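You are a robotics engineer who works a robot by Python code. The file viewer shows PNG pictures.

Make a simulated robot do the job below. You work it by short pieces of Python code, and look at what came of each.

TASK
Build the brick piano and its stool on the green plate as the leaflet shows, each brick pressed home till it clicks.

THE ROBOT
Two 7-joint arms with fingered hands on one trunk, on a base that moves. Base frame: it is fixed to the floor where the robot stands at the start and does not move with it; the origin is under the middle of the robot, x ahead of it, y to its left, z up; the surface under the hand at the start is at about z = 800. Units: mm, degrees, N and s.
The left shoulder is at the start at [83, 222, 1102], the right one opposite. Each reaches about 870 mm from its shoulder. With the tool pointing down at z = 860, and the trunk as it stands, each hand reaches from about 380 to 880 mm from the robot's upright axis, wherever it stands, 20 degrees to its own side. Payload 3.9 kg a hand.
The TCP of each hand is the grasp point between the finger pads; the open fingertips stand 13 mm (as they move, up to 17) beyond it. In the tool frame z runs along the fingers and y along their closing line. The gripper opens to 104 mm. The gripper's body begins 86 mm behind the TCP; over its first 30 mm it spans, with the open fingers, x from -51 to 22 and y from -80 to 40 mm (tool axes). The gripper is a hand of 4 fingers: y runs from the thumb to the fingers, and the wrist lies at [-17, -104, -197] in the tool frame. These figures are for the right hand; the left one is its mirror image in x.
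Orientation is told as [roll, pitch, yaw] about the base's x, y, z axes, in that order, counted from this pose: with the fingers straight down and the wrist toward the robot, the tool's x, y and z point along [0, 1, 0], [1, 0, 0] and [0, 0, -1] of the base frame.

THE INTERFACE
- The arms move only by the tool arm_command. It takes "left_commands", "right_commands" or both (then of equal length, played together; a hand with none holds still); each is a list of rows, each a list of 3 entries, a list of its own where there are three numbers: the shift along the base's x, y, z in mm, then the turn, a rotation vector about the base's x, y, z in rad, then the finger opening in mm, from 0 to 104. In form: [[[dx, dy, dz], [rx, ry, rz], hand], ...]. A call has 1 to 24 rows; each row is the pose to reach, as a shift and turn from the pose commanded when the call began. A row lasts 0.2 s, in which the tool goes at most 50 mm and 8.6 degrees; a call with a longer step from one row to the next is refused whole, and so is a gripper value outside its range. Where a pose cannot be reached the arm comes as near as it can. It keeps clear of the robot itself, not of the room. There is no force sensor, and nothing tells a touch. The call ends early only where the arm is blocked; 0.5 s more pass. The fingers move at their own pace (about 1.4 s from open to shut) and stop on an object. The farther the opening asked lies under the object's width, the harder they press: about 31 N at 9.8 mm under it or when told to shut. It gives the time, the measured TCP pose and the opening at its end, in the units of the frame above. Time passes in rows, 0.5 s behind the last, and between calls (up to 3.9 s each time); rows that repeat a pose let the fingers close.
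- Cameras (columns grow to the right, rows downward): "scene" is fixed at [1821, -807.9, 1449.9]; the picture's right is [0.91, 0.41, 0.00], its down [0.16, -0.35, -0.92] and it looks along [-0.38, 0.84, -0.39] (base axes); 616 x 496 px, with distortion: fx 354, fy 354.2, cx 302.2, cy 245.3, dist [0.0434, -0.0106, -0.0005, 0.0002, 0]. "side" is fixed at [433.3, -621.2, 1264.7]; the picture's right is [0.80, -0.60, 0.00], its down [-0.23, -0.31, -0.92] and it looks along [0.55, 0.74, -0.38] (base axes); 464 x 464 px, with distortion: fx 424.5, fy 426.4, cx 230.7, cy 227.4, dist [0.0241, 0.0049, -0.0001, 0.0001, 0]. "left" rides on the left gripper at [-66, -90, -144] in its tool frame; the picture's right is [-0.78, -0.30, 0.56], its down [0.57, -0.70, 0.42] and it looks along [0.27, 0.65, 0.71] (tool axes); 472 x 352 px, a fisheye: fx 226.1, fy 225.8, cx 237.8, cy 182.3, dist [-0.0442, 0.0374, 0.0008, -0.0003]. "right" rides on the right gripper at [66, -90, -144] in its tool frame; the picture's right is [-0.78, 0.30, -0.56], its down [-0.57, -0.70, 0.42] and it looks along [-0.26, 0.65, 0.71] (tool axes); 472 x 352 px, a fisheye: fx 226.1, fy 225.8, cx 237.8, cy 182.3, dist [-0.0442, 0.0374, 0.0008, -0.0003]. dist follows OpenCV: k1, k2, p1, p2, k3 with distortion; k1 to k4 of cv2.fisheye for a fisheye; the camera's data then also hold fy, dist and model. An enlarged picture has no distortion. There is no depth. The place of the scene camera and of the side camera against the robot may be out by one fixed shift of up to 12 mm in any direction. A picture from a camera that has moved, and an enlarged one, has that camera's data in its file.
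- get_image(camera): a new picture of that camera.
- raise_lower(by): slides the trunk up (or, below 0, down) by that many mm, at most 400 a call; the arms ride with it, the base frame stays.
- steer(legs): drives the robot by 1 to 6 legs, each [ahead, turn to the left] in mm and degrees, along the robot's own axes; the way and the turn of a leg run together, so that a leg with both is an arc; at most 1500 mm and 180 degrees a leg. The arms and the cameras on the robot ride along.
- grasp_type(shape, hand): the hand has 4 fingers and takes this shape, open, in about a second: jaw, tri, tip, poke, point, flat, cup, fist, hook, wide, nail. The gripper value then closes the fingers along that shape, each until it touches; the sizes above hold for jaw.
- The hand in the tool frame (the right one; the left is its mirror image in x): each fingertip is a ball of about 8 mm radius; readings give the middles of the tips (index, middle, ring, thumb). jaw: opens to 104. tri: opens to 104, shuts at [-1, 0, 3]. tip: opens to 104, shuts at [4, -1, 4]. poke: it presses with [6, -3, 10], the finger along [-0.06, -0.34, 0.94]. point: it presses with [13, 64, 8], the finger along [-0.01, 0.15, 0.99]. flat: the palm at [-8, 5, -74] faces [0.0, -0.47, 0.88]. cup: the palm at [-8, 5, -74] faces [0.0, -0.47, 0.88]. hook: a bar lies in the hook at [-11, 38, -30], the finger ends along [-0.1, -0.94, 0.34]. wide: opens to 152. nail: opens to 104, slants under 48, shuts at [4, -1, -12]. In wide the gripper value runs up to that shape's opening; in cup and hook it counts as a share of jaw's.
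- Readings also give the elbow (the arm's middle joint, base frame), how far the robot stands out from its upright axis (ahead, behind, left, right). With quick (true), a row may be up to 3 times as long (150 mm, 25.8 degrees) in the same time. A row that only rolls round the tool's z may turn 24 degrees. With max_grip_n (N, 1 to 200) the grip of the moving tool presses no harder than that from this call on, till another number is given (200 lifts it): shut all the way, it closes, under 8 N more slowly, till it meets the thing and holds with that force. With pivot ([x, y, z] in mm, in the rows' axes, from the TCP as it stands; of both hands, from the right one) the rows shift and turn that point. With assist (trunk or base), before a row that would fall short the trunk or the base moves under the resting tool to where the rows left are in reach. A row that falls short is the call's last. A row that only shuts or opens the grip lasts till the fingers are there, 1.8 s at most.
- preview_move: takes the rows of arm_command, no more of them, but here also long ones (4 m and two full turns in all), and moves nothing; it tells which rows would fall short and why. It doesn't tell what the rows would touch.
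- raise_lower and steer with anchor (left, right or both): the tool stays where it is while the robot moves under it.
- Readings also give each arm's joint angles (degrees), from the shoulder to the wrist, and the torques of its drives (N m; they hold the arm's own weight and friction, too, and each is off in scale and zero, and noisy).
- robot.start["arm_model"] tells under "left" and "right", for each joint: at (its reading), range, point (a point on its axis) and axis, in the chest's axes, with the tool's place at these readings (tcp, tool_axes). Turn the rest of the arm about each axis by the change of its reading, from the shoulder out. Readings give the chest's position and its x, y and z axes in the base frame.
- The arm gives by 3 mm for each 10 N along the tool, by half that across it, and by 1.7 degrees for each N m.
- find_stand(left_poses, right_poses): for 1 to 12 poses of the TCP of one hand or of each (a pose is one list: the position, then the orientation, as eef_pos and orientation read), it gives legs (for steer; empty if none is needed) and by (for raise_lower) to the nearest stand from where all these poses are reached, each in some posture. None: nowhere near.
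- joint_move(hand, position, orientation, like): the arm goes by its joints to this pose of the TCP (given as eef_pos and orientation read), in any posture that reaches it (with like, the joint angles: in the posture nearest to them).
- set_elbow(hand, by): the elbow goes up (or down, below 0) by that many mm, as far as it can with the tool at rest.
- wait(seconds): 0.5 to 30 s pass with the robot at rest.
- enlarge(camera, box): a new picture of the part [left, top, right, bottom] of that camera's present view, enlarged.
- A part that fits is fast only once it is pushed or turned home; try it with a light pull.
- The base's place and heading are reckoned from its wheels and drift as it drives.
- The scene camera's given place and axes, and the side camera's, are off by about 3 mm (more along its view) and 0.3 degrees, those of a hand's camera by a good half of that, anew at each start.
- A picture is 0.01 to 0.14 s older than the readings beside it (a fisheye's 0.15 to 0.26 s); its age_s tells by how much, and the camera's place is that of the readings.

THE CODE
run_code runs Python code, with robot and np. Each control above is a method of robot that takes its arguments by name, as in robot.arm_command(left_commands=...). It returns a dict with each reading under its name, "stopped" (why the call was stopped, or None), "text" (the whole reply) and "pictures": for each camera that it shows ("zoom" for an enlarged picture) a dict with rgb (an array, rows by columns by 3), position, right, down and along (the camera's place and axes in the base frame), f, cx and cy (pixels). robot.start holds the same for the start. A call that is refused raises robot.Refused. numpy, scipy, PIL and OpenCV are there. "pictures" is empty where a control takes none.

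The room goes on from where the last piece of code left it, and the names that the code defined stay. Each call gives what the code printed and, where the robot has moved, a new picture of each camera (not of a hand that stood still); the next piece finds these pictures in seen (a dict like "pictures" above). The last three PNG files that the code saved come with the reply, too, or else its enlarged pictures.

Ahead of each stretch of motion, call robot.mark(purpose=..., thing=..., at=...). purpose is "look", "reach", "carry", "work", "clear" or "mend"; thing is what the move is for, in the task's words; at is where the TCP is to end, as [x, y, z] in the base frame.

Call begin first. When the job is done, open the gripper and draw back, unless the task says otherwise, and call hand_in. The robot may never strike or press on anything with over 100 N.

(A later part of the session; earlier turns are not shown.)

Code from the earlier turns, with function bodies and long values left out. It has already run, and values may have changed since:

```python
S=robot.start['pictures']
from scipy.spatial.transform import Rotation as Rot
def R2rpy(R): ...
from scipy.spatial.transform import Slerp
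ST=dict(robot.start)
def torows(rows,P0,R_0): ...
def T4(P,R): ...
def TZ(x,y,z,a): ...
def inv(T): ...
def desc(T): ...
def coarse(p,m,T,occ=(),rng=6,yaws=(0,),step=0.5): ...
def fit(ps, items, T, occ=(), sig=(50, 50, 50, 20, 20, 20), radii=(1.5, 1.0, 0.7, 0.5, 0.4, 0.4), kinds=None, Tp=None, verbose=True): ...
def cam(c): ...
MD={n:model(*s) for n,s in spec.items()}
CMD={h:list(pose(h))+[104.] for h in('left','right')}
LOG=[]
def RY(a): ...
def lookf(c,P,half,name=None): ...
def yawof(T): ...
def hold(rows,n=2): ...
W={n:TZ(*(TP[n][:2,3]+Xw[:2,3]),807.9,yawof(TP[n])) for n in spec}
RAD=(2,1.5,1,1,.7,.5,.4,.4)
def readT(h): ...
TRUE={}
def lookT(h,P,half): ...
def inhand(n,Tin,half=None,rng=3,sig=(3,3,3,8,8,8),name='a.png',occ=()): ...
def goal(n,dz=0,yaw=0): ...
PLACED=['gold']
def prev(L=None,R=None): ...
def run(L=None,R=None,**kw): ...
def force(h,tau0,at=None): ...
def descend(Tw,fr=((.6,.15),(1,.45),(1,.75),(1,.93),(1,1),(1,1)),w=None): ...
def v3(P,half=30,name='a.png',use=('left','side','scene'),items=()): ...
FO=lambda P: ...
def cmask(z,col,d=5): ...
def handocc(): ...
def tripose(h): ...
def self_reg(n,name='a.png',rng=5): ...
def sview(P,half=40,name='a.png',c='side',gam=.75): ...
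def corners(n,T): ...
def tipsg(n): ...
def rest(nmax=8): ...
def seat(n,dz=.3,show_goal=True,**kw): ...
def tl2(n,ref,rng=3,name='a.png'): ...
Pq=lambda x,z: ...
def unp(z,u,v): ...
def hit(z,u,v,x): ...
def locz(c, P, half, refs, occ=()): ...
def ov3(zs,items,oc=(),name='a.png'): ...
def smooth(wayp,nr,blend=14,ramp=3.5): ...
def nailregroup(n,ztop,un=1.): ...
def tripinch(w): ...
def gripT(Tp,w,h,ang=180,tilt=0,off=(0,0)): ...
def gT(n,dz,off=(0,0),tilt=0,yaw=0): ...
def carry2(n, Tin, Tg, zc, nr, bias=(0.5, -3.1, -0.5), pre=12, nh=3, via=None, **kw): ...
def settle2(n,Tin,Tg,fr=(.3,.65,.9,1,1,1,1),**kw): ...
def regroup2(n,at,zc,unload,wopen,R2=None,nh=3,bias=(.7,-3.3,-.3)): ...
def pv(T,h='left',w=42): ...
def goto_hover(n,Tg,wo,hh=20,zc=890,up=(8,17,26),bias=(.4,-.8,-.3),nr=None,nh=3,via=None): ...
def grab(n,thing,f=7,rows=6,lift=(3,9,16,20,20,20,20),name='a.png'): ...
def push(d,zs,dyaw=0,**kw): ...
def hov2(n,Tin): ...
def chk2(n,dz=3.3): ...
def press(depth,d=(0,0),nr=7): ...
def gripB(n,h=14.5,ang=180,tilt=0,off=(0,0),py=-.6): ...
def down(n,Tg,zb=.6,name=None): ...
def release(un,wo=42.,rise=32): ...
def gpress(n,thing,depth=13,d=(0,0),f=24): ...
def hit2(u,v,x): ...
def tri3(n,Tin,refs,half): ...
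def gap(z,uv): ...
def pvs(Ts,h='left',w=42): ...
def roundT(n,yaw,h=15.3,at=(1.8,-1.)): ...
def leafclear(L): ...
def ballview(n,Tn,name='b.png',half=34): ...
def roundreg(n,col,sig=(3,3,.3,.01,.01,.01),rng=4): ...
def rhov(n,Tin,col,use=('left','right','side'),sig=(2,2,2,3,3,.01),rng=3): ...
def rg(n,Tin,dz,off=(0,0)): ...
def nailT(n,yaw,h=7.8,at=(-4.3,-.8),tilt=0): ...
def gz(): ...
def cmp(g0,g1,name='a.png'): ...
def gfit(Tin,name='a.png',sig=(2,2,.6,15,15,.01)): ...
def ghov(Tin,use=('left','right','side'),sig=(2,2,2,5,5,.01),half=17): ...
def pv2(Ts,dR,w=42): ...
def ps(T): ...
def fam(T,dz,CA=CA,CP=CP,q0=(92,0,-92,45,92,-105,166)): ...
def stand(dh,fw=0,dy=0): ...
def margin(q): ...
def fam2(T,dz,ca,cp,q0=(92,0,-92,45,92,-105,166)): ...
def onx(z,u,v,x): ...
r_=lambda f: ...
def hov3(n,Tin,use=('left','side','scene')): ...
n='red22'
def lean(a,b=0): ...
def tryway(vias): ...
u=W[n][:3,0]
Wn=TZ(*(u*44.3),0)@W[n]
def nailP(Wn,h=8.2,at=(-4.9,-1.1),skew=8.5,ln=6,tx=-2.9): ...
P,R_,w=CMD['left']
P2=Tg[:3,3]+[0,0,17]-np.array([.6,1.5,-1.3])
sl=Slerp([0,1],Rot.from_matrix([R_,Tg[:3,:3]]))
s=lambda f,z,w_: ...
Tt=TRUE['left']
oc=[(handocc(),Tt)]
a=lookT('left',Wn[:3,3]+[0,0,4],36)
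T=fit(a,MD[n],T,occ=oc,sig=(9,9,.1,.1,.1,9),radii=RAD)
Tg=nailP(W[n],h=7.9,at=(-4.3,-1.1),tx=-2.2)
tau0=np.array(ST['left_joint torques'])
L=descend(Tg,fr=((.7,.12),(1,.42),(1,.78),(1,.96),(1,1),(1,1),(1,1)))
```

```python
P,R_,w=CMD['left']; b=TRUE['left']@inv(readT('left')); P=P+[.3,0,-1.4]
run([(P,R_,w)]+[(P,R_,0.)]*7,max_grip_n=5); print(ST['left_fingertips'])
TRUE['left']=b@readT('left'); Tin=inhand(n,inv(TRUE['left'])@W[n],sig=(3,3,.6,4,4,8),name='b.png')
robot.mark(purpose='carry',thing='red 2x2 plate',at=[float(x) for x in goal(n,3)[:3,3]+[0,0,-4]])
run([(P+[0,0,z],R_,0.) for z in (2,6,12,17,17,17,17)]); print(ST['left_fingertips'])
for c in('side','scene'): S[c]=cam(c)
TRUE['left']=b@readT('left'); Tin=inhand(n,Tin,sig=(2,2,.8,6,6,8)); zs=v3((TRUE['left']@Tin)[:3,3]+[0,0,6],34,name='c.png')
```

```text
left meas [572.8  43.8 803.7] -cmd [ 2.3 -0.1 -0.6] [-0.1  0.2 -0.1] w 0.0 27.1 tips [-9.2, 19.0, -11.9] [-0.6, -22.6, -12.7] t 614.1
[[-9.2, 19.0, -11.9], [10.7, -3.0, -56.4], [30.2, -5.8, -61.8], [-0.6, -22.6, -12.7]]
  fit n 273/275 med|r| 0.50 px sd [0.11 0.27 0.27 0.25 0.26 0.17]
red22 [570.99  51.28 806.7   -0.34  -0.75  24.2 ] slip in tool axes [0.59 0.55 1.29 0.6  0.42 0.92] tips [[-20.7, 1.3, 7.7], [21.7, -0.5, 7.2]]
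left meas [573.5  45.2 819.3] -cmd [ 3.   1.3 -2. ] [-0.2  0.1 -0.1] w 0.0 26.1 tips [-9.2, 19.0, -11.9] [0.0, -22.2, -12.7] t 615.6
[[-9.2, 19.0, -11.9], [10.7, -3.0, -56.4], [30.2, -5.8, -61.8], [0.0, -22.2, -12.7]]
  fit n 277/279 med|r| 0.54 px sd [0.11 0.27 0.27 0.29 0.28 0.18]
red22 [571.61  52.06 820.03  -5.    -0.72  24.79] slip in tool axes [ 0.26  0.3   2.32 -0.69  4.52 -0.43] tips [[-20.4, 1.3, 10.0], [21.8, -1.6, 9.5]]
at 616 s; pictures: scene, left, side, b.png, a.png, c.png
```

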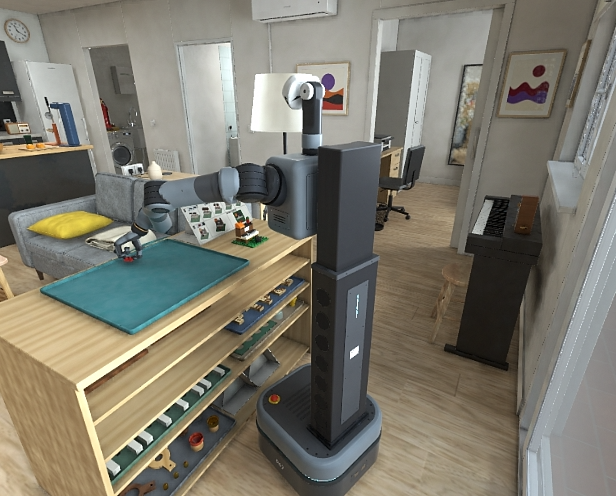

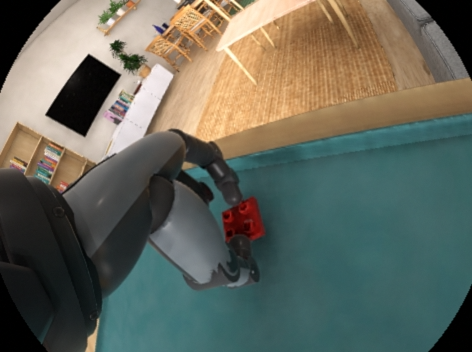

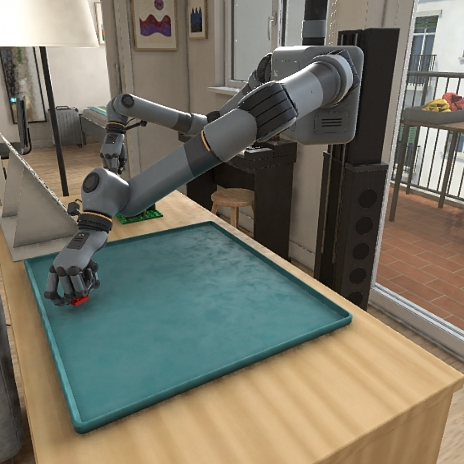

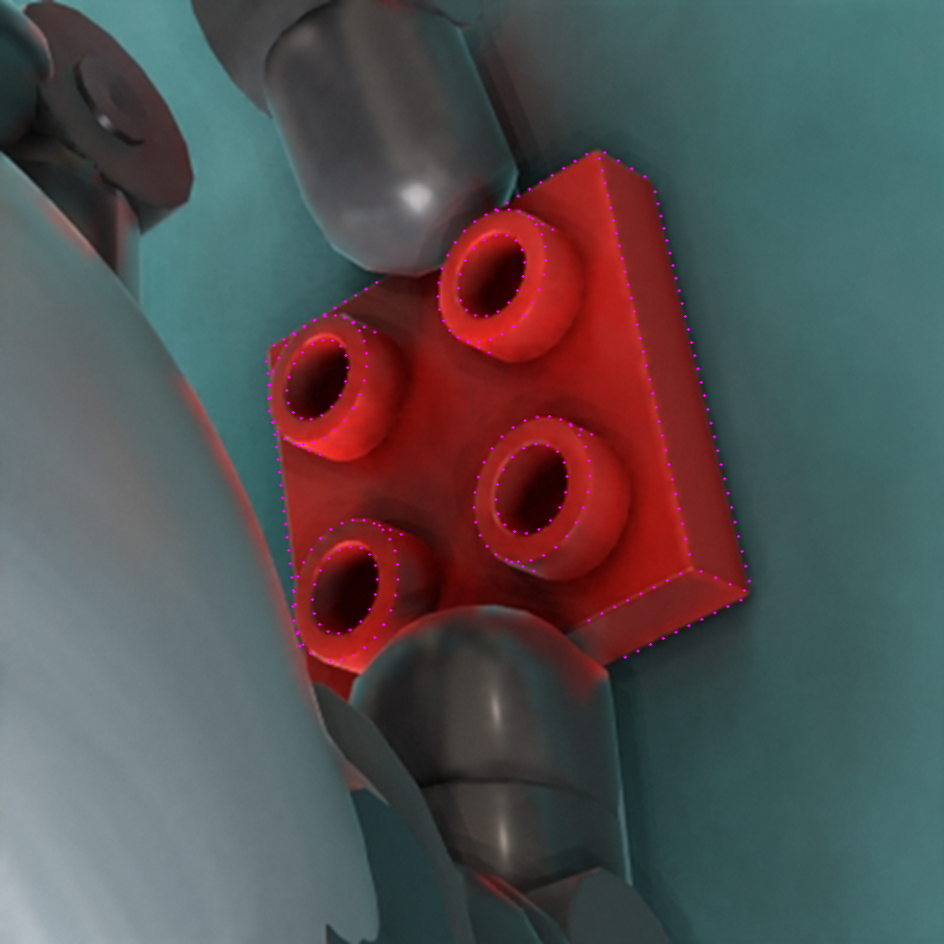

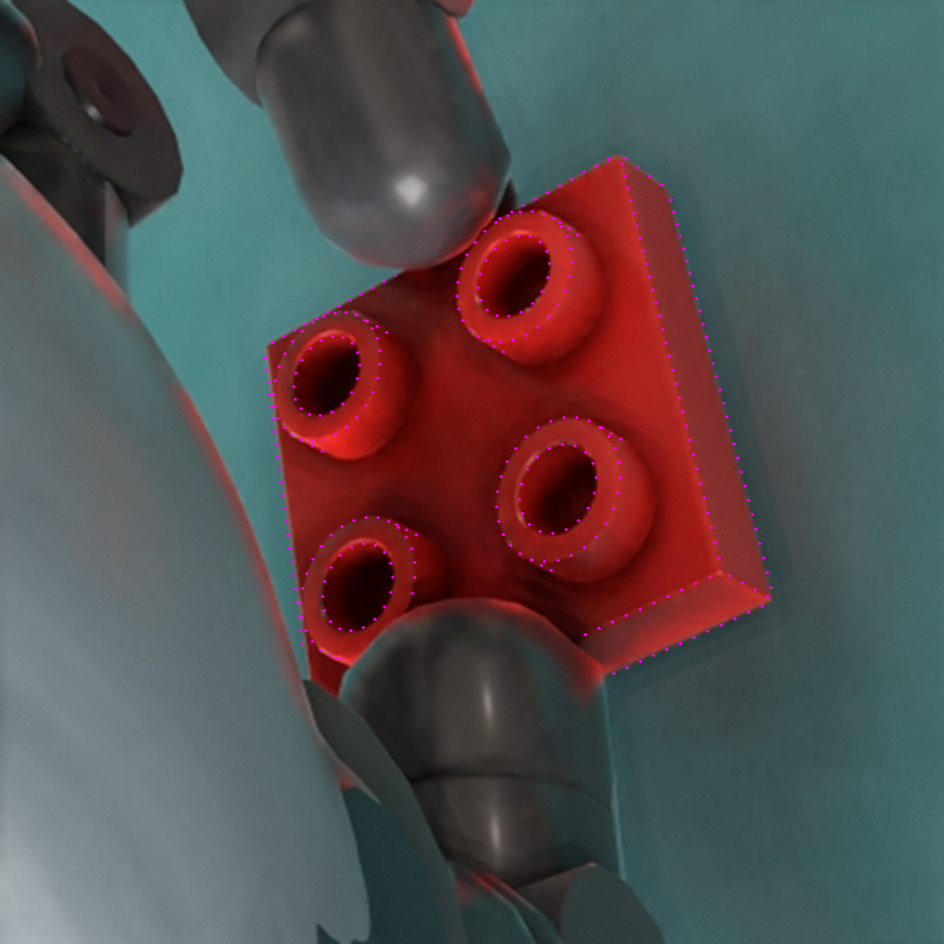

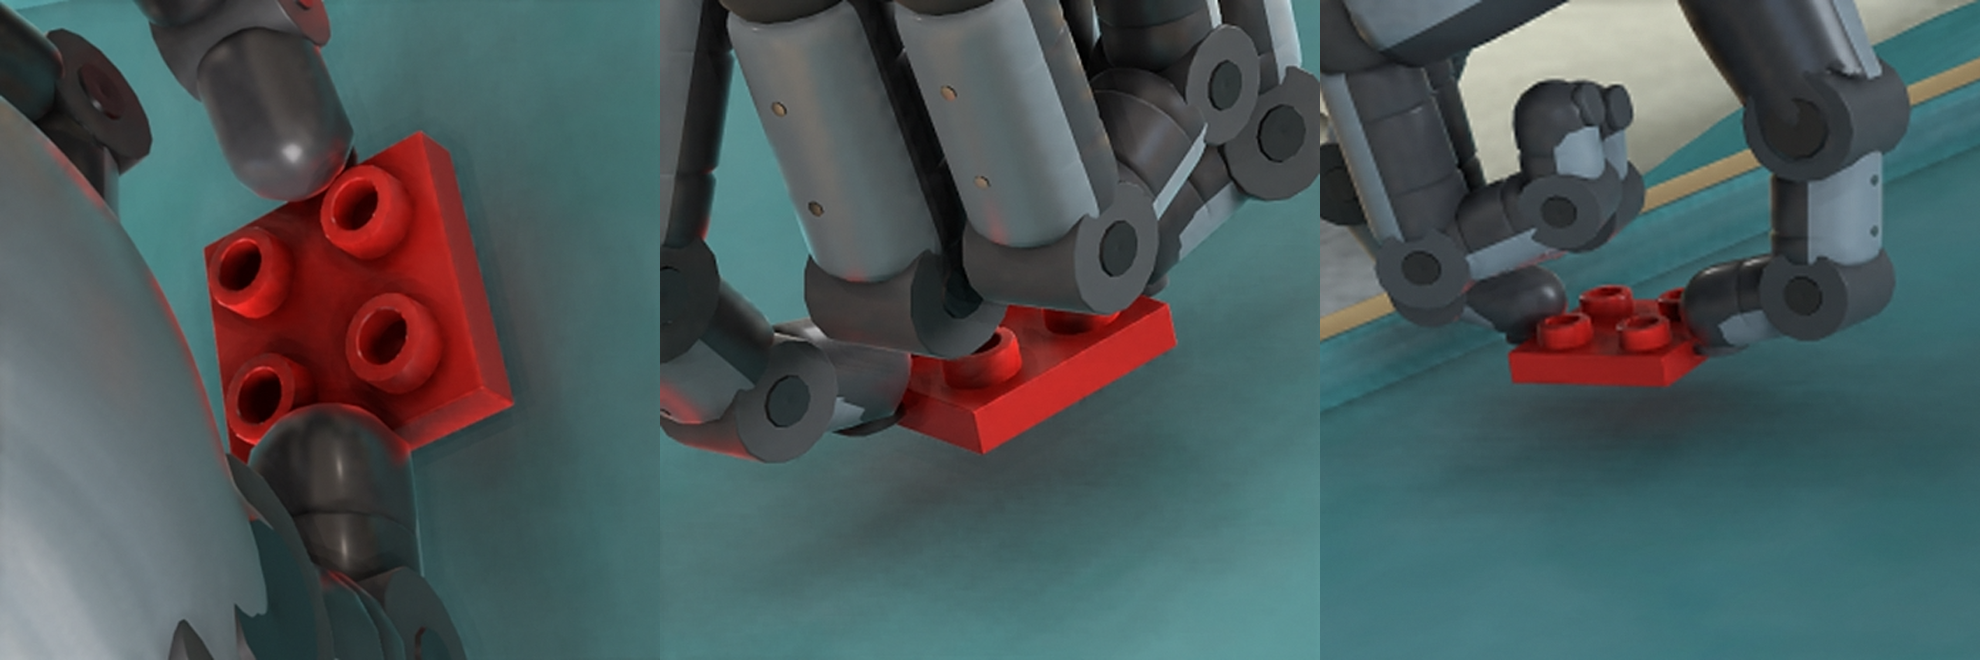

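```python
Tg=gT(n,9,yaw=-90); Tw=Tg@inv(Tin); P,R_,w=CMD['left']; Rc=Tw[:3,:3]@TRUE['left'][:3,:3].T@R_; Pc=Tw[:3,3]-np.array([1.3,-2.3,-1.8]); print(Pc,R2rpy(Rc))
sl=Slerp([0,1],Rot.from_matrix([R_,Rc])); r_=lambda f:sl(f).as_matrix()
M1=(np.array([850,230,832.]),r_(.55),0.)
L=hold(smooth([(P,R_,w),M1],18,ramp=4),2); print([np.round(l[0]).tolist() for l in L[::3]])
L2=smooth([M1,(np.r_[Pc[:2]+[18,-130],858],r_(.93),0.),(np.r_[Pc[:2]+[10,-25],856],Rc,0.),(Pc+[0,0,10],Rc,0.),(Pc,Rc,0.)],6,blend=14,ramp=1)
print(robot.preview_move(left_commands=torows(L[:18]+L2,P,R_))['text'][:300])
assert prev(L); g0=gz(); run(L); print(ST['left_fingertips'],ST['left_joint angles'])
TRUE['left']=readT('left'); Tin=inhand(n,Tin,sig=(2,2,.8,6,6,8))
```

```text
[901.87558071 491.56040867 834.8306548 ] [ 0.90865393 -2.05192687 97.44430573]
[[574.0, 46.0, 821.0], [614.0, 73.0, 823.0], [673.0, 112.0, 825.0], [732.0, 151.0, 827.0], [791.0, 191.0, 830.0], [840.0, 223.0, 832.0], [850.0, 230.0, 832.0]]
every row is in reach
left fingertips at the last pose, as now bent (base frame): [[911.0, 512.0, 846.0], [895.0, 486.0, 890.0], [876.0, 481.0, 896.0], [907.0, 471.0, 846.0]]
every row is in reach
left meas [854.2 231.8 830.8] -cmd [ 4.2  1.8 -1.2] [ 0.1 -0.1  0.2] w 0.0 26.1 tips [-9.2, 19.0, -11.9] [0.0, -22.2, -12.7] t 619.7
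[[-9.2, 19.0, -11.9], [10.7, -3.0, -56.4], [30.2, -5.8, -61.8], [0.0, -22.2, -12.7]] [59.6, 73.8, -100.6, 127.5, 11.2, -52.0, 92.5]
  fit n 276/280 med|r| 0.46 px sd [0.24 0.05 0.26 0.26 0.25 0.16]
red22 [858.01 234.2  831.57  -1.1   -1.54 -39.12] slip in tool axes [ 0.22  0.6   0.91 -0.25 -0.51  0.34] tips [[-19.8, 1.6, 10.8], [22.3, -1.1, 10.5]]
at 620 s; pictures: scene, left, side, a.png
```

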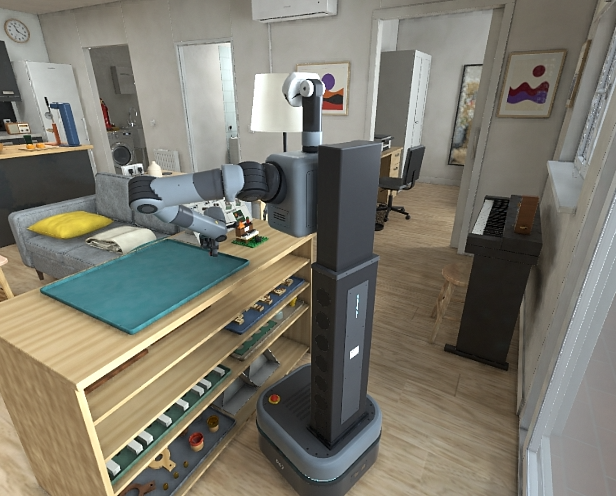

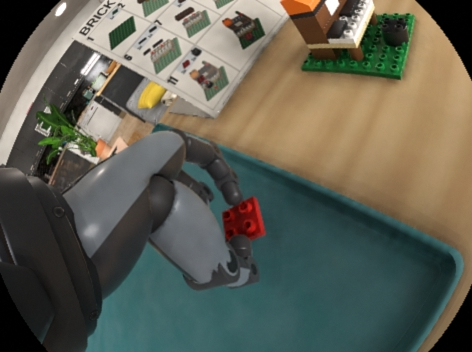

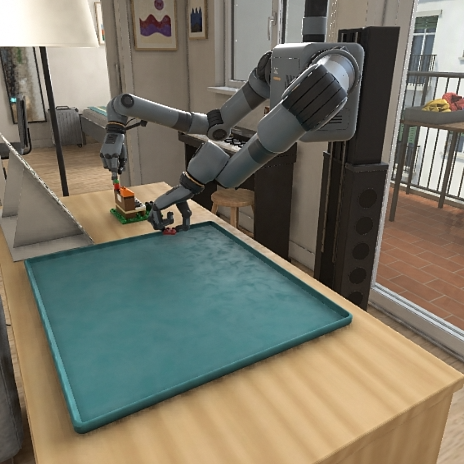

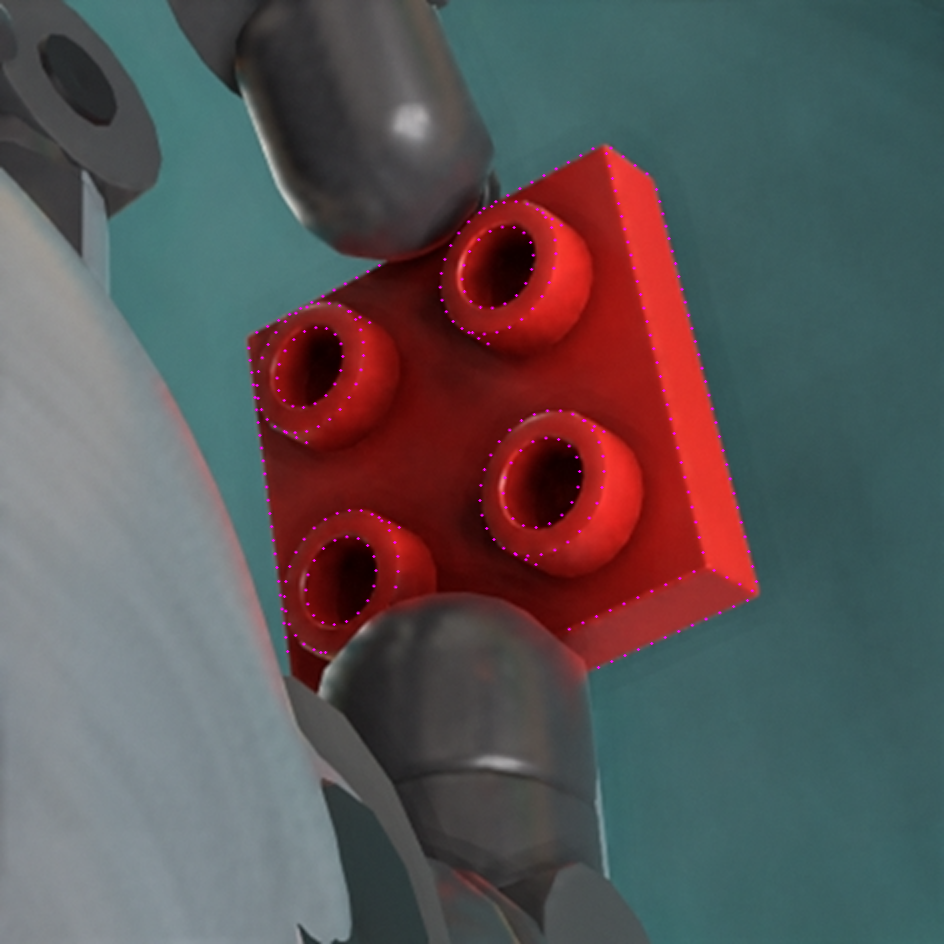

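```python
g1=gz(); cmp(g0,g1,'b.png')
Tin=TZ(-.15,-.3,-.45,0)@Tin
Tg=gT(n,9.5,yaw=-90); Tw=Tg@inv(Tin); P,R_,w=CMD['left']; Rc=Tw[:3,:3]@TRUE['left'][:3,:3].T@R_; Pc=Tw[:3,3]-np.array([1.5,-2.3,-1.8]); print(Pc,R2rpy(Rc))
sl=Slerp([0,1],Rot.from_matrix([R_,Rc])); r_=lambda f:sl(f).as_matrix()
L=hold(smooth([(P,R_,w),(np.r_[Pc[:2]+[15,-120],852],r_(.85),0.),(np.r_[Pc[:2]+[8,-25],851],Rc,0.),(Pc+[0,0,9],Rc,0.),(Pc,Rc,0.)],20,blend=12,ramp=4),3)
print([np.round(l[0]).tolist() for l in L]); assert prev(L); run(L); print(ST['left_joint angles'],ST['left_fingertips'])
Tin=Tin@TZ(0,0,0,90); Tin=hov3(n,Tin)
```

```text
[901.77792562 491.21128014 835.81187935] [ 1.80780517 -2.04488234 97.40167521]
[[851.0, 232.0, 832.0], [854.0, 238.0, 833.0], [858.0, 248.0, 835.0], [864.0, 260.0, 836.0], [871.0, 274.0, 838.0], [878.0, 288.0, 840.0], [884.0, 302.0, 842.0], [891.0, 316.0, 844.0], [897.0, 330.0, 846.0], [904.0, 344.0, 848.0], [910.0, 358.0, 850.0], [916.0, 373.0, 852.0], [915.0, 393.0, 852.0], [914.0, 415.0, 852.0], [912.0, 437.0, 851.0], [910.0, 459.0, 851.0], [906.0, 477.0, 848.0], [903.0, 487.0, 844.0], [902.0, 491.0, 839.0], [902.0, 491.0, 836.0], [902.0, 491.0, 836.0], [902.0, 491.0, 836.0], [902.0, 491.0, 836.0]]
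every row is in reach
left meas [904.4 493.2 833.6] -cmd [ 2.6  2.  -2.2] [ 0.1  0.1 -0.1] w 0.0 26.0 tips [-9.2, 19.0, -11.9] [0.0, -22.2, -12.7] t 624.4
[82.2, 34.5, -108.4, 98.3, 40.6, -21.5, 53.0] [[-9.2, 19.0, -11.9], [10.7, -3.0, -56.4], [30.2, -5.8, -61.8], [0.0, -22.2, -12.7]]
  fit n 6918/7426 med|r| 0.54 px sd [0.03 0.04 0.01 0.01 0.01 0.03]
plate [860.48 489.75 800.79   0.02  -0.03  -1.39] moved [ 0.01  0.05  0.   -0.    0.    0.01]
  fit n 3539/7253 med|r| 0.34 px sd [0.05 0.03 0.07 0.06 0.07 0.03]
  true-camimplied [-0.35 -2.85 -0.01 -0.16 -0.25  0.07] true-cmd [ 1.7  -2.16 -1.98 -0.06 -0.16 -0.01] true-read [-0.92 -4.15  0.23 -0.2  -0.27  0.09]
  fit n 274/280 med|r| 0.57 px sd [0.17 0.2  0.27 0.3  0.26 0.17]
red22 [908.41 488.91 835.28   0.28   0.51  -1.61] slip in tool axes [ 0.18  0.29  0.46 -0.34  0.48  0.05] tips [[1.5, 19.9, 10.7], [-1.1, -22.2, 10.6]]
left only [-0.05  0.33  8.87  0.25  0.54 -0.23]
  fit n 589/648 med|r| 0.61 px sd [0.05 0.06 0.05 0.19 0.18 0.14]
red22 in goal frame [ 0.17  0.11  9.19  0.26  0.3  -0.23]
{'front-right': 9.18, 'front-left': 9.04, 'back-right': 9.35, 'back-left': 9.2}
at 624 s; pictures: scene, left, side, b.png, a.png
```

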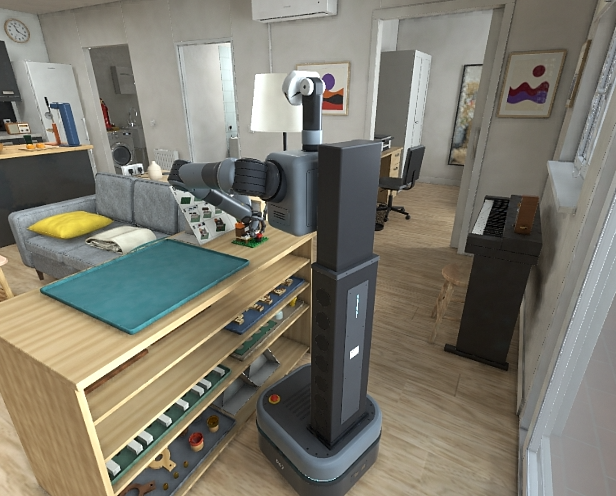

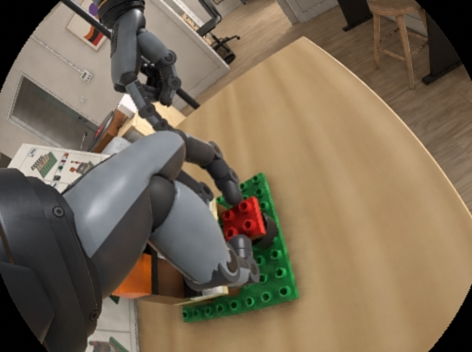

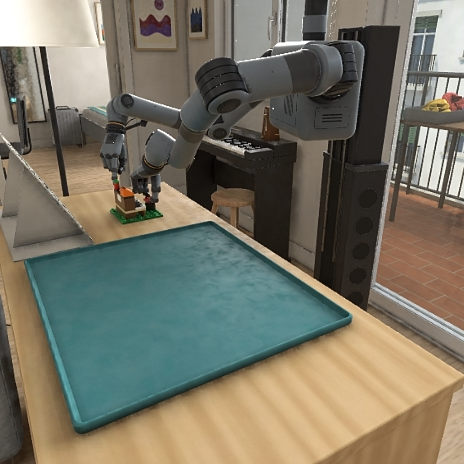

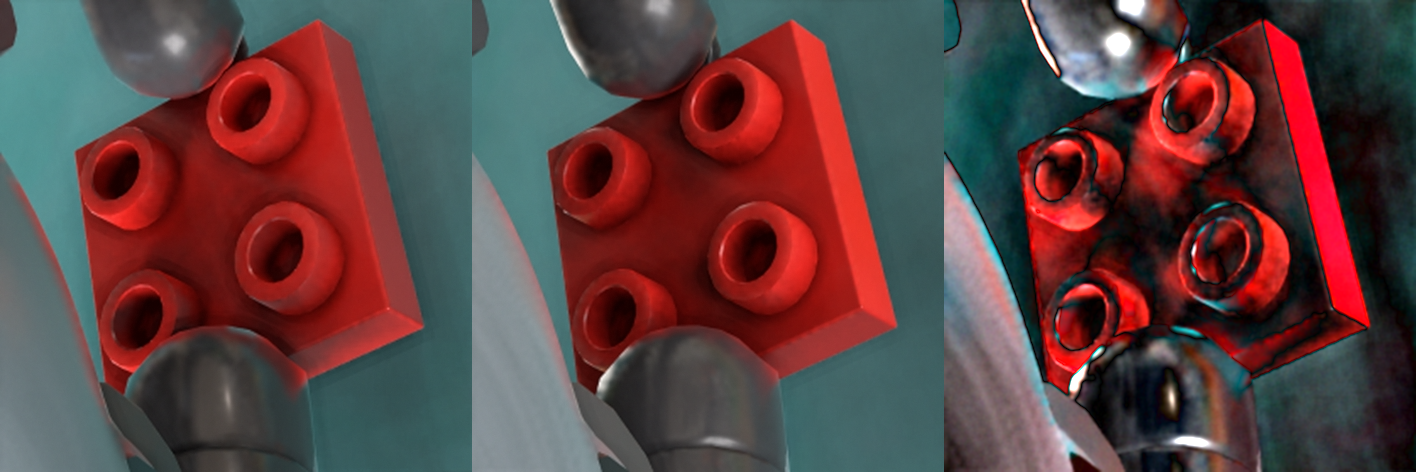

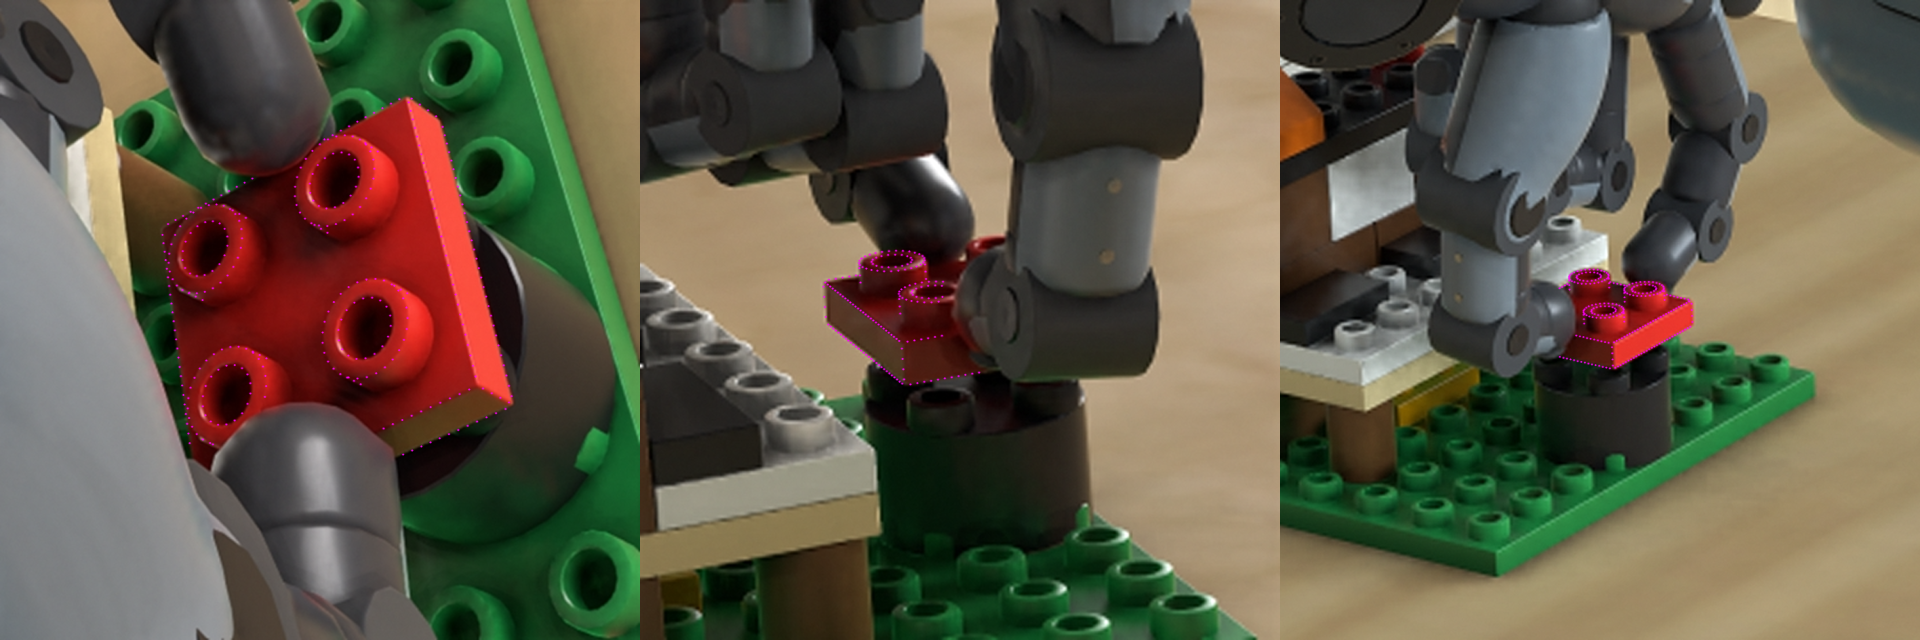

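```python
settle2(n,Tin,gT(n,4.9,off=(.05,0))); Tin=hov3(n,Tin)
```

```text
step [-0.12 -0.14 -4.32]
left meas [904.1 492.9 832.2] -cmd [2.4 1.8 0.7] [0.  0.1 0.2] w 0.0 26.0 tips [-9.2, 19.0, -11.9] [0.0, -22.2, -12.7] t 625.9
  fit n 6854/7352 med|r| 0.53 px sd [0.03 0.04 0.01 0.01 0.01 0.03]
plate [860.48 489.74 800.79   0.02  -0.03  -1.37] moved [-0.   -0.02 -0.   -0.    0.    0.02]
  fit n 3667/7919 med|r| 0.36 px sd [0.05 0.03 0.06 0.06 0.07 0.03]
  true-camimplied [-0.7  -4.51  0.   -0.16 -0.31  0.08] true-cmd [ 1.09 -2.19 -0.71 -0.08 -0.02  0.18] true-read [-1.34 -4.02 -1.42 -0.12 -0.17  0.01]
  fit n 275/280 med|r| 0.55 px sd [0.17 0.2  0.27 0.3  0.25 0.17]
red22 [907.67 488.82 832.19  -0.01   0.33  -1.22] slip in tool axes [ 0.18  0.27  0.39 -0.03  0.21  0.02] tips [[1.5, 19.9, 10.8], [-1.1, -22.3, 10.6]]
left only [-0.79  0.22  5.78 -0.02  0.35  0.15]
  fit n 584/648 med|r| 0.62 px sd [0.05 0.06 0.05 0.19 0.19 0.14]
red22 in goal frame [-0.53 -0.02  6.15 -0.05  0.24  0.12]
{'front-right': 6.06, 'front-left': 6.09, 'back-right': 6.2, 'back-left': 6.23}
at 626 s; pictures: scene, left, side, a.png
```

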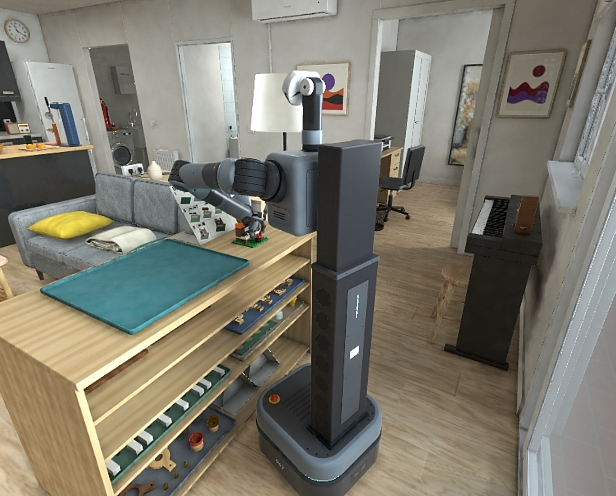

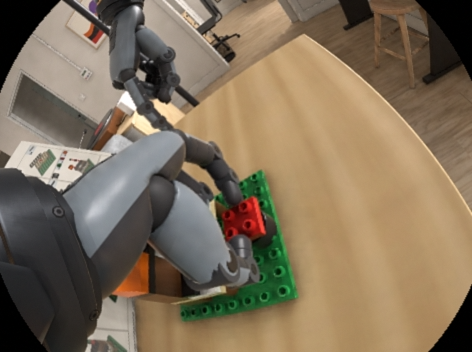

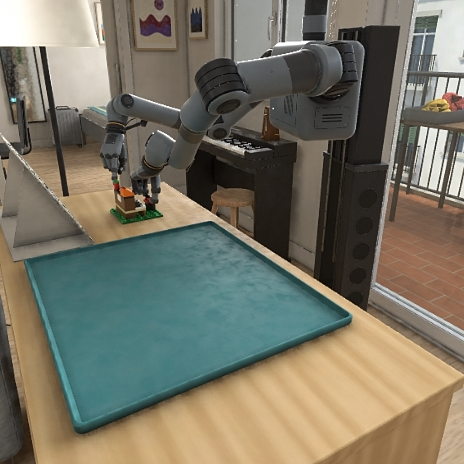

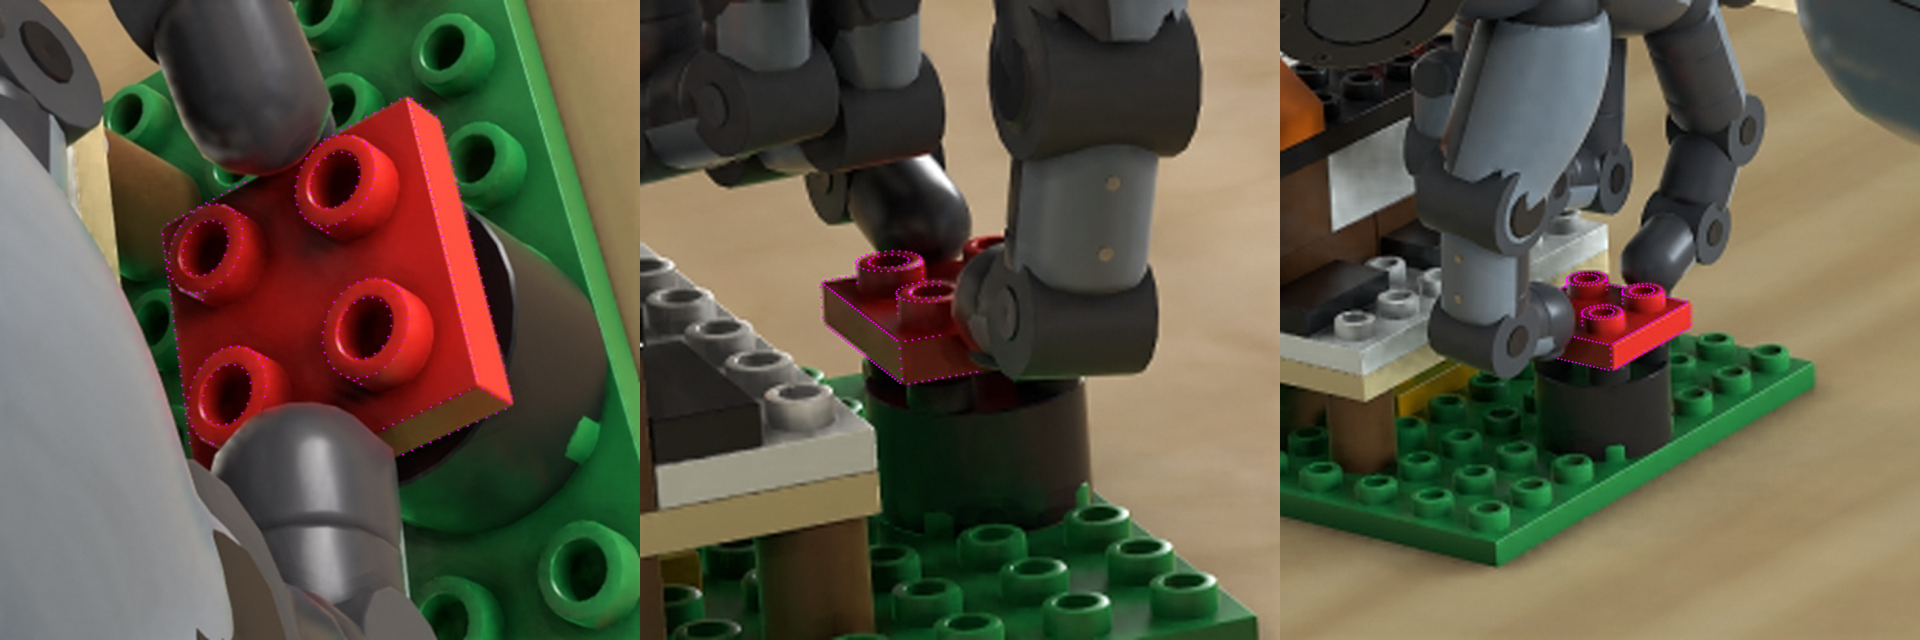

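```python
robot.mark(purpose='work',thing='red 2x2 plate',at=[float(x) for x in (gT(n,0)@inv(Tin))[:3,3]])
push((.35,0),(.6,1.7,3,4.0)); Tin=hov3(n,Tin)
```

```text
left meas [903.7 494.3 827.6] -cmd [1.7 3.2 0.1] [0.1 0.2 0.2] w 0.0 26.0 tips [-9.2, 19.0, -11.9] [0.4, -23.4, -12.9] t 627.4
[ 0.9 -2.4  4.6] [[-9.2, 19.0, -11.9], [11.4, -2.6, -55.2], [30.8, -5.3, -63.5], [0.4, -23.4, -12.9]]
  fit n 6694/7194 med|r| 0.52 px sd [0.03 0.04 0.01 0.01 0.01 0.03]
plate [860.75 489.52 800.79   0.02  -0.03  -1.54] moved [ 0.28 -0.22 -0.   -0.    0.   -0.17]
  fit n 3500/8368 med|r| 0.35 px sd [0.05 0.03 0.06 0.06 0.07 0.03]
  true-camimplied [-0.77 -4.27 -0.67 -0.25 -0.18  0.19] true-cmd [ 1.61 -2.22  0.12 -0.2   0.    0.16] true-read [-0.08 -5.45  0.01 -0.34 -0.16 -0.  ]
  fit n 276/282 med|r| 0.47 px sd [0.17 0.2  0.27 0.3  0.25 0.17]
red22 [908.44 488.7  828.99   1.79  -0.16  -1.7 ] slip in tool axes [ 0.31  0.19  0.42 -1.87 -0.7   0.36] tips [[1.5, 20.3, 10.1], [-0.9, -23.1, 11.6]]
left only [-0.29  0.47  2.58  1.78 -0.13 -0.16]
  fit n 592/659 med|r| 0.57 px sd [0.05 0.05 0.05 0.18 0.18 0.14]
red22 in goal frame [ 0.1   0.07  3.15  1.67 -0.35 -0.12]
{'front-right': 3.72, 'front-left': 2.79, 'back-right': 3.52, 'back-left': 2.59}
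at 627 s; pictures: scene, left, side, a.png
```

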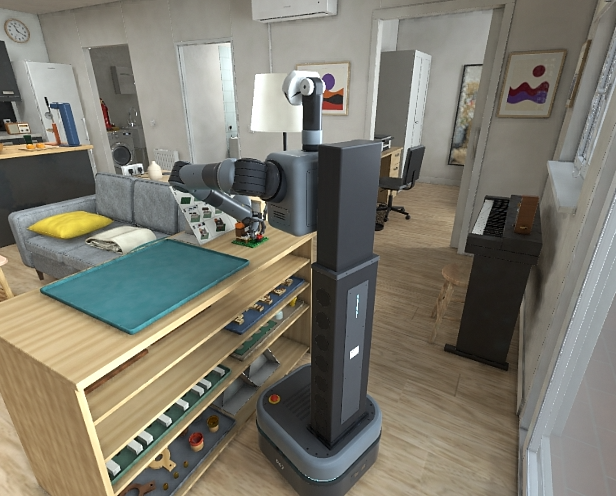

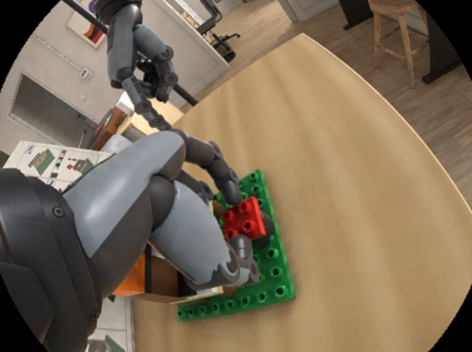

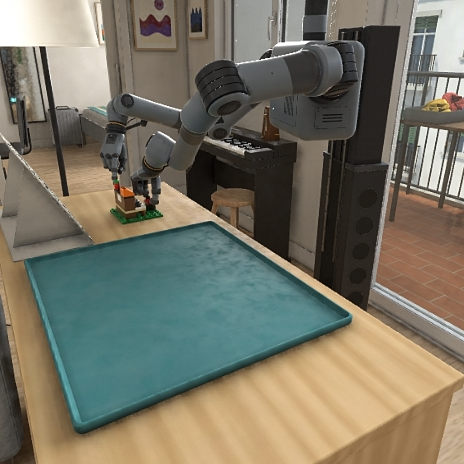

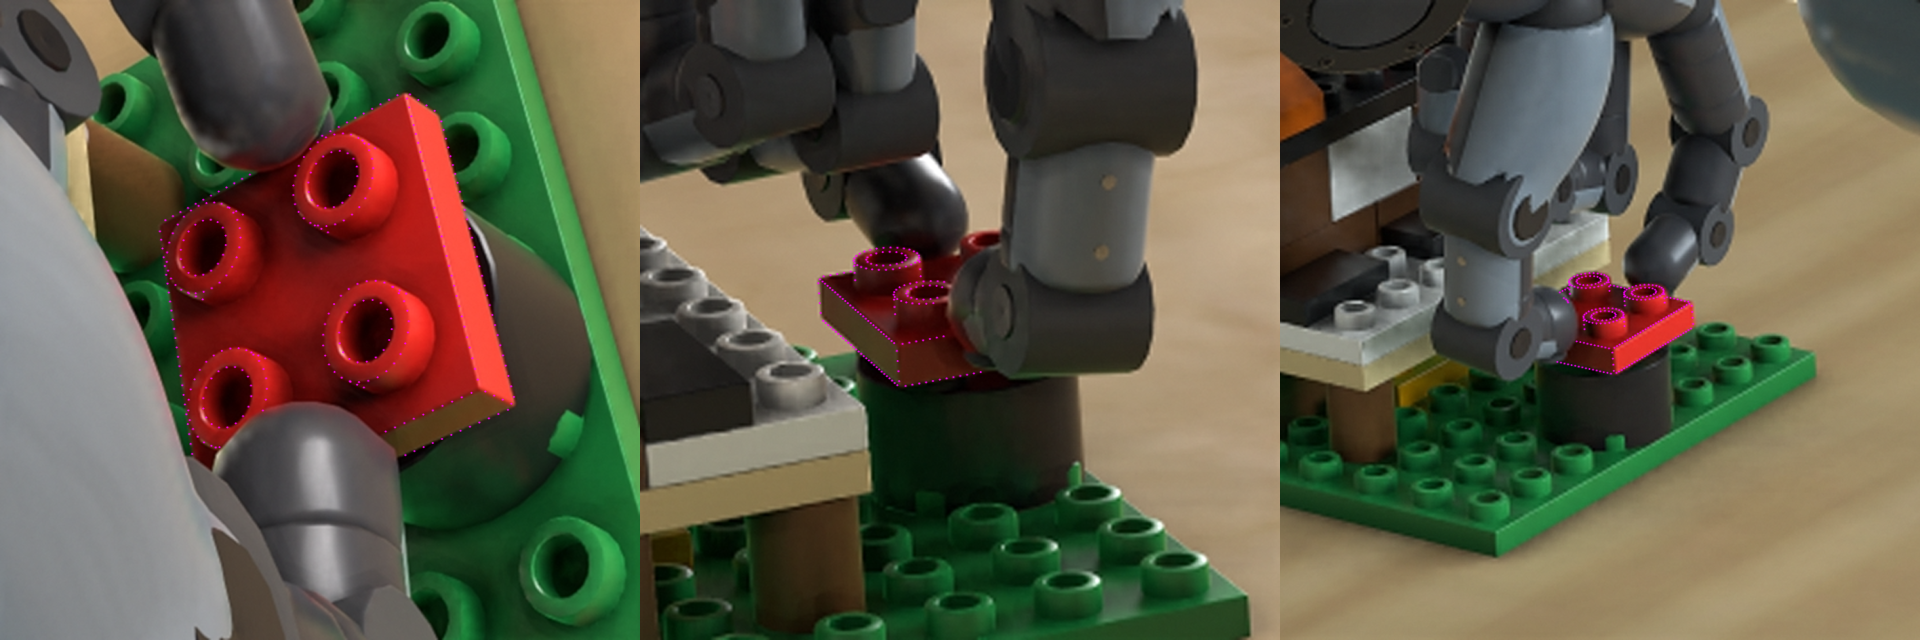

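```python
P,R_,w=CMD['left']; tau0=np.array(LOG[-2][-1]['left_joint torques'])
run([(P+[0,0,-11*z],R_,0.) for z in (.03,.12,.3,.52,.74,.92,1,1,1,1)],max_grip_n=12); print(force('left',tau0),ST['left_fingertips'])
T=seat(n,use=('left','side','scene'),show_goal=False)
```

```text
left meas [903.7 492.8 823. ] -cmd [1.7 1.7 6.5] [ 0.3  0.3 -0. ] w 0.0 26.8 tips [-9.2, 19.0, -11.9] [-0.1, -22.6, -14.8] t 629.5
[ 0.4 -4.9 17.8] [[-9.2, 19.0, -11.9], [10.8, -1.9, -57.4], [29.9, -5.1, -63.9], [-0.1, -22.6, -14.8]]
  fit n 6536/7092 med|r| 0.52 px sd [0.03 0.04 0.01 0.01 0.01 0.03]
plate [860.77 489.65 800.78   0.02  -0.03  -1.54] moved [ 0.01  0.13 -0.   -0.    0.    0.  ]
  fit n 3296/7982 med|r| 0.37 px sd [0.06 0.03 0.06 0.06 0.07 0.03]
  true-camimplied [ 0.17 -3.8  -1.09 -0.31 -0.36  0.16] true-cmd [ 2.12 -2.27  7.17  0.07  0.09  0.14] true-read [ 0.43 -3.99  0.66 -0.25 -0.2   0.17]
  fit n 600/648 med|r| 0.57 px sd [0.05 0.05 0.05 0.18 0.18 0.14]
red22 in goal frame [ 0.09  0.2   0.01  0.56 -0.67 -0.43]
  tips in goal frame [[1.8, 20.3, 9.5], [-0.4, -22.3, 11.3]]
tips [[1.8, 20.3, 9.5], [-13.0, -4.8, 54.9], [-0.4, -22.3, 11.3]] mean [-3.9 -2.3 25.2]
{'front-right': 0.35, 'front-left': 0.04, 'back-right': -0.02, 'back-left': -0.33}
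at 630 s; pictures: scene, left, side, a.png
```

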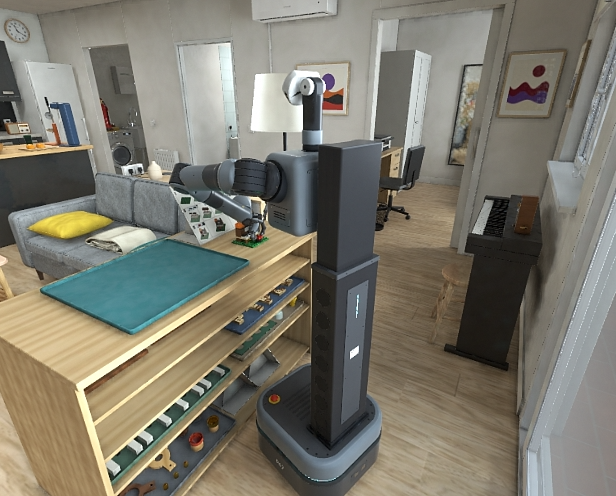

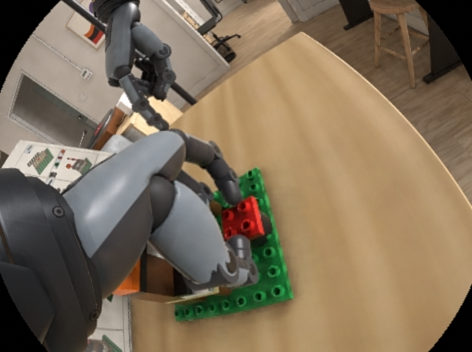

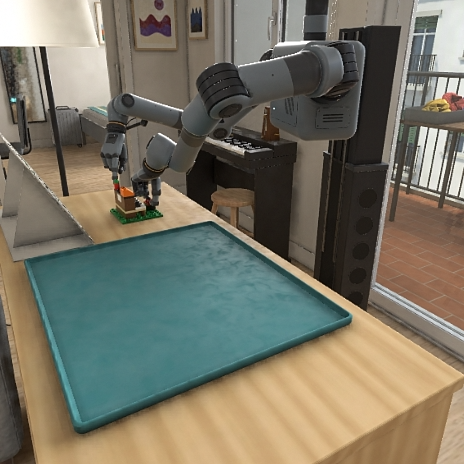

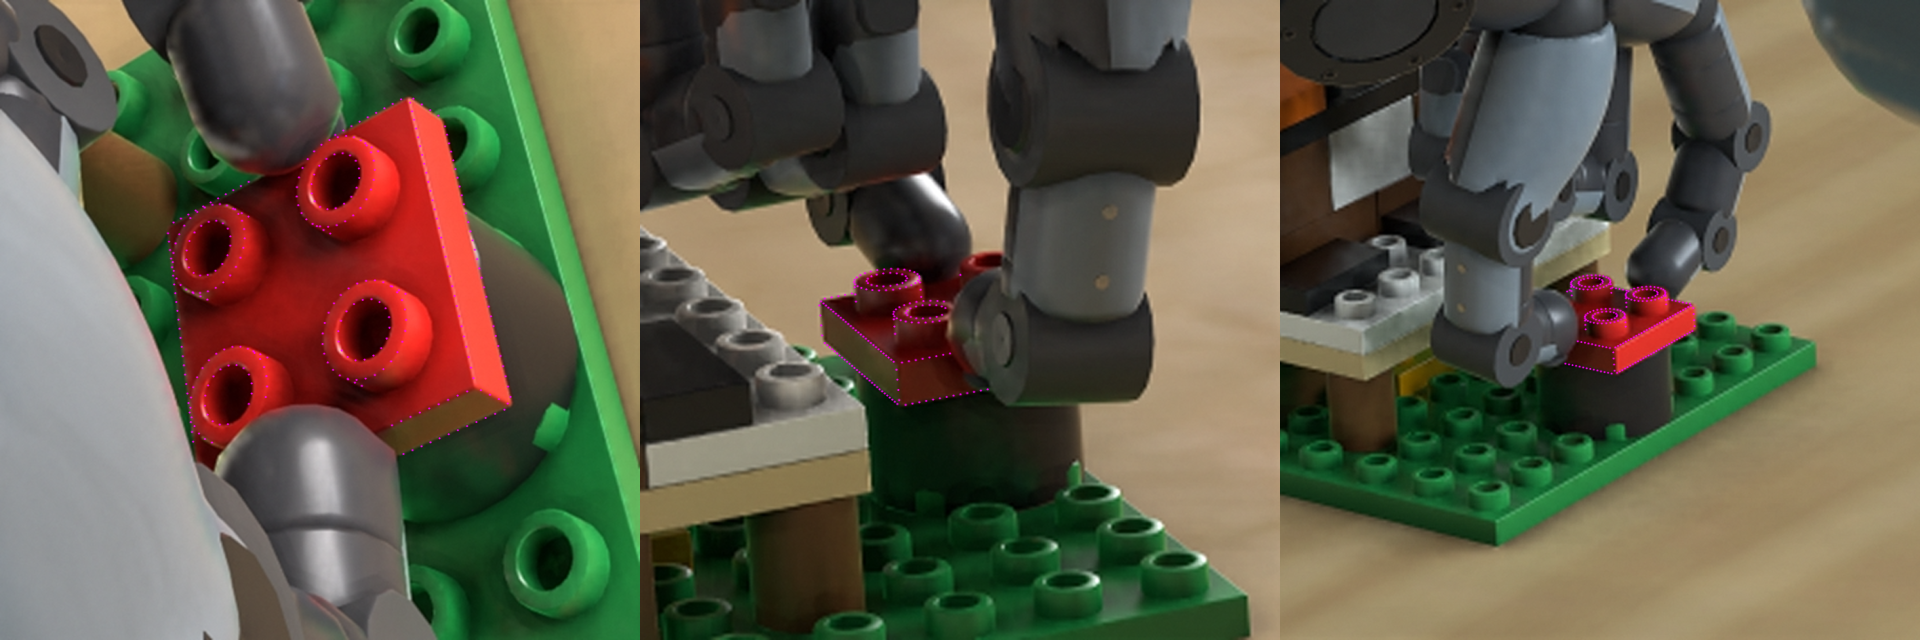

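```python
P,R_,w=CMD['left']
robot.mark(purpose='clear',thing='red 2x2 plate',at=[float(x) for x in P+[12,-8,50]])
run([(P+d,R_,w_) for d,w_ in [([0,0,3.5],0.),([0,0,6.8],0.),([0,0,7.8],35.),([0,0,9],37.),([0,0,14],38.),([2,-1,26],38.),([8,-5,42],38.),([12,-8,50],38.),([12,-8,50],38.),([12,-8,50],38.)]],max_grip_n=6)
T=seat(n,dz=0,use=('left','side','scene'),show_goal=False)
PLACED.append(n); W[n]=goal(n)
z=sview(W[n][:3,3]+[0,0,-3],24,'b.png'); z=sview(W[n][:3,3]+[0,0,-3],24,'c.png',c='scene')
```

```text
left meas [915.9 484.9 866.6] -cmd [1.9 1.8 0.1] [0.1 0.3 0.1] w 38.0 38.6 tips [-10.0, 25.7, -11.8] [0.4, -27.6, -14.2] t 631.6
  fit n 7304/7692 med|r| 0.51 px sd [0.02 0.04 0.01 0.01 0.01 0.03]
plate [860.79 489.8  800.79   0.02  -0.03  -1.52] moved [0.02 0.15 0.   0.   0.   0.02]
  fit n 5115/6242 med|r| 0.35 px sd [0.05 0.02 0.06 0.04 0.06 0.02]
  true-camimplied [-0.44 -3.93 -0.59  0.08 -0.18  0.05] true-cmd [ 1.59 -2.47 -0.59  0.07  0.14  0.18] true-read [-0.3  -4.29 -0.7  -0.05 -0.12  0.11]
  fit n 824/895 med|r| 0.57 px sd [0.04 0.04 0.04 0.16 0.17 0.13]
red22 in goal frame [ 0.    0.03  0.02  0.41  0.01 -0.09]
  tips in goal frame [[13.2, 18.9, 51.8], [11.6, -35.4, 52.8]]
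tips [[13.2, 18.9, 51.8], [-1.8, -13.9, 86.1], [11.6, -35.4, 52.8]] mean [  7.7 -10.1  63.6]
{'front-right': 0.13, 'front-left': -0.1, 'back-right': 0.13, 'back-left': -0.09}
at 632 s; pictures: scene, left, side, a.png, b.png, c.png
```

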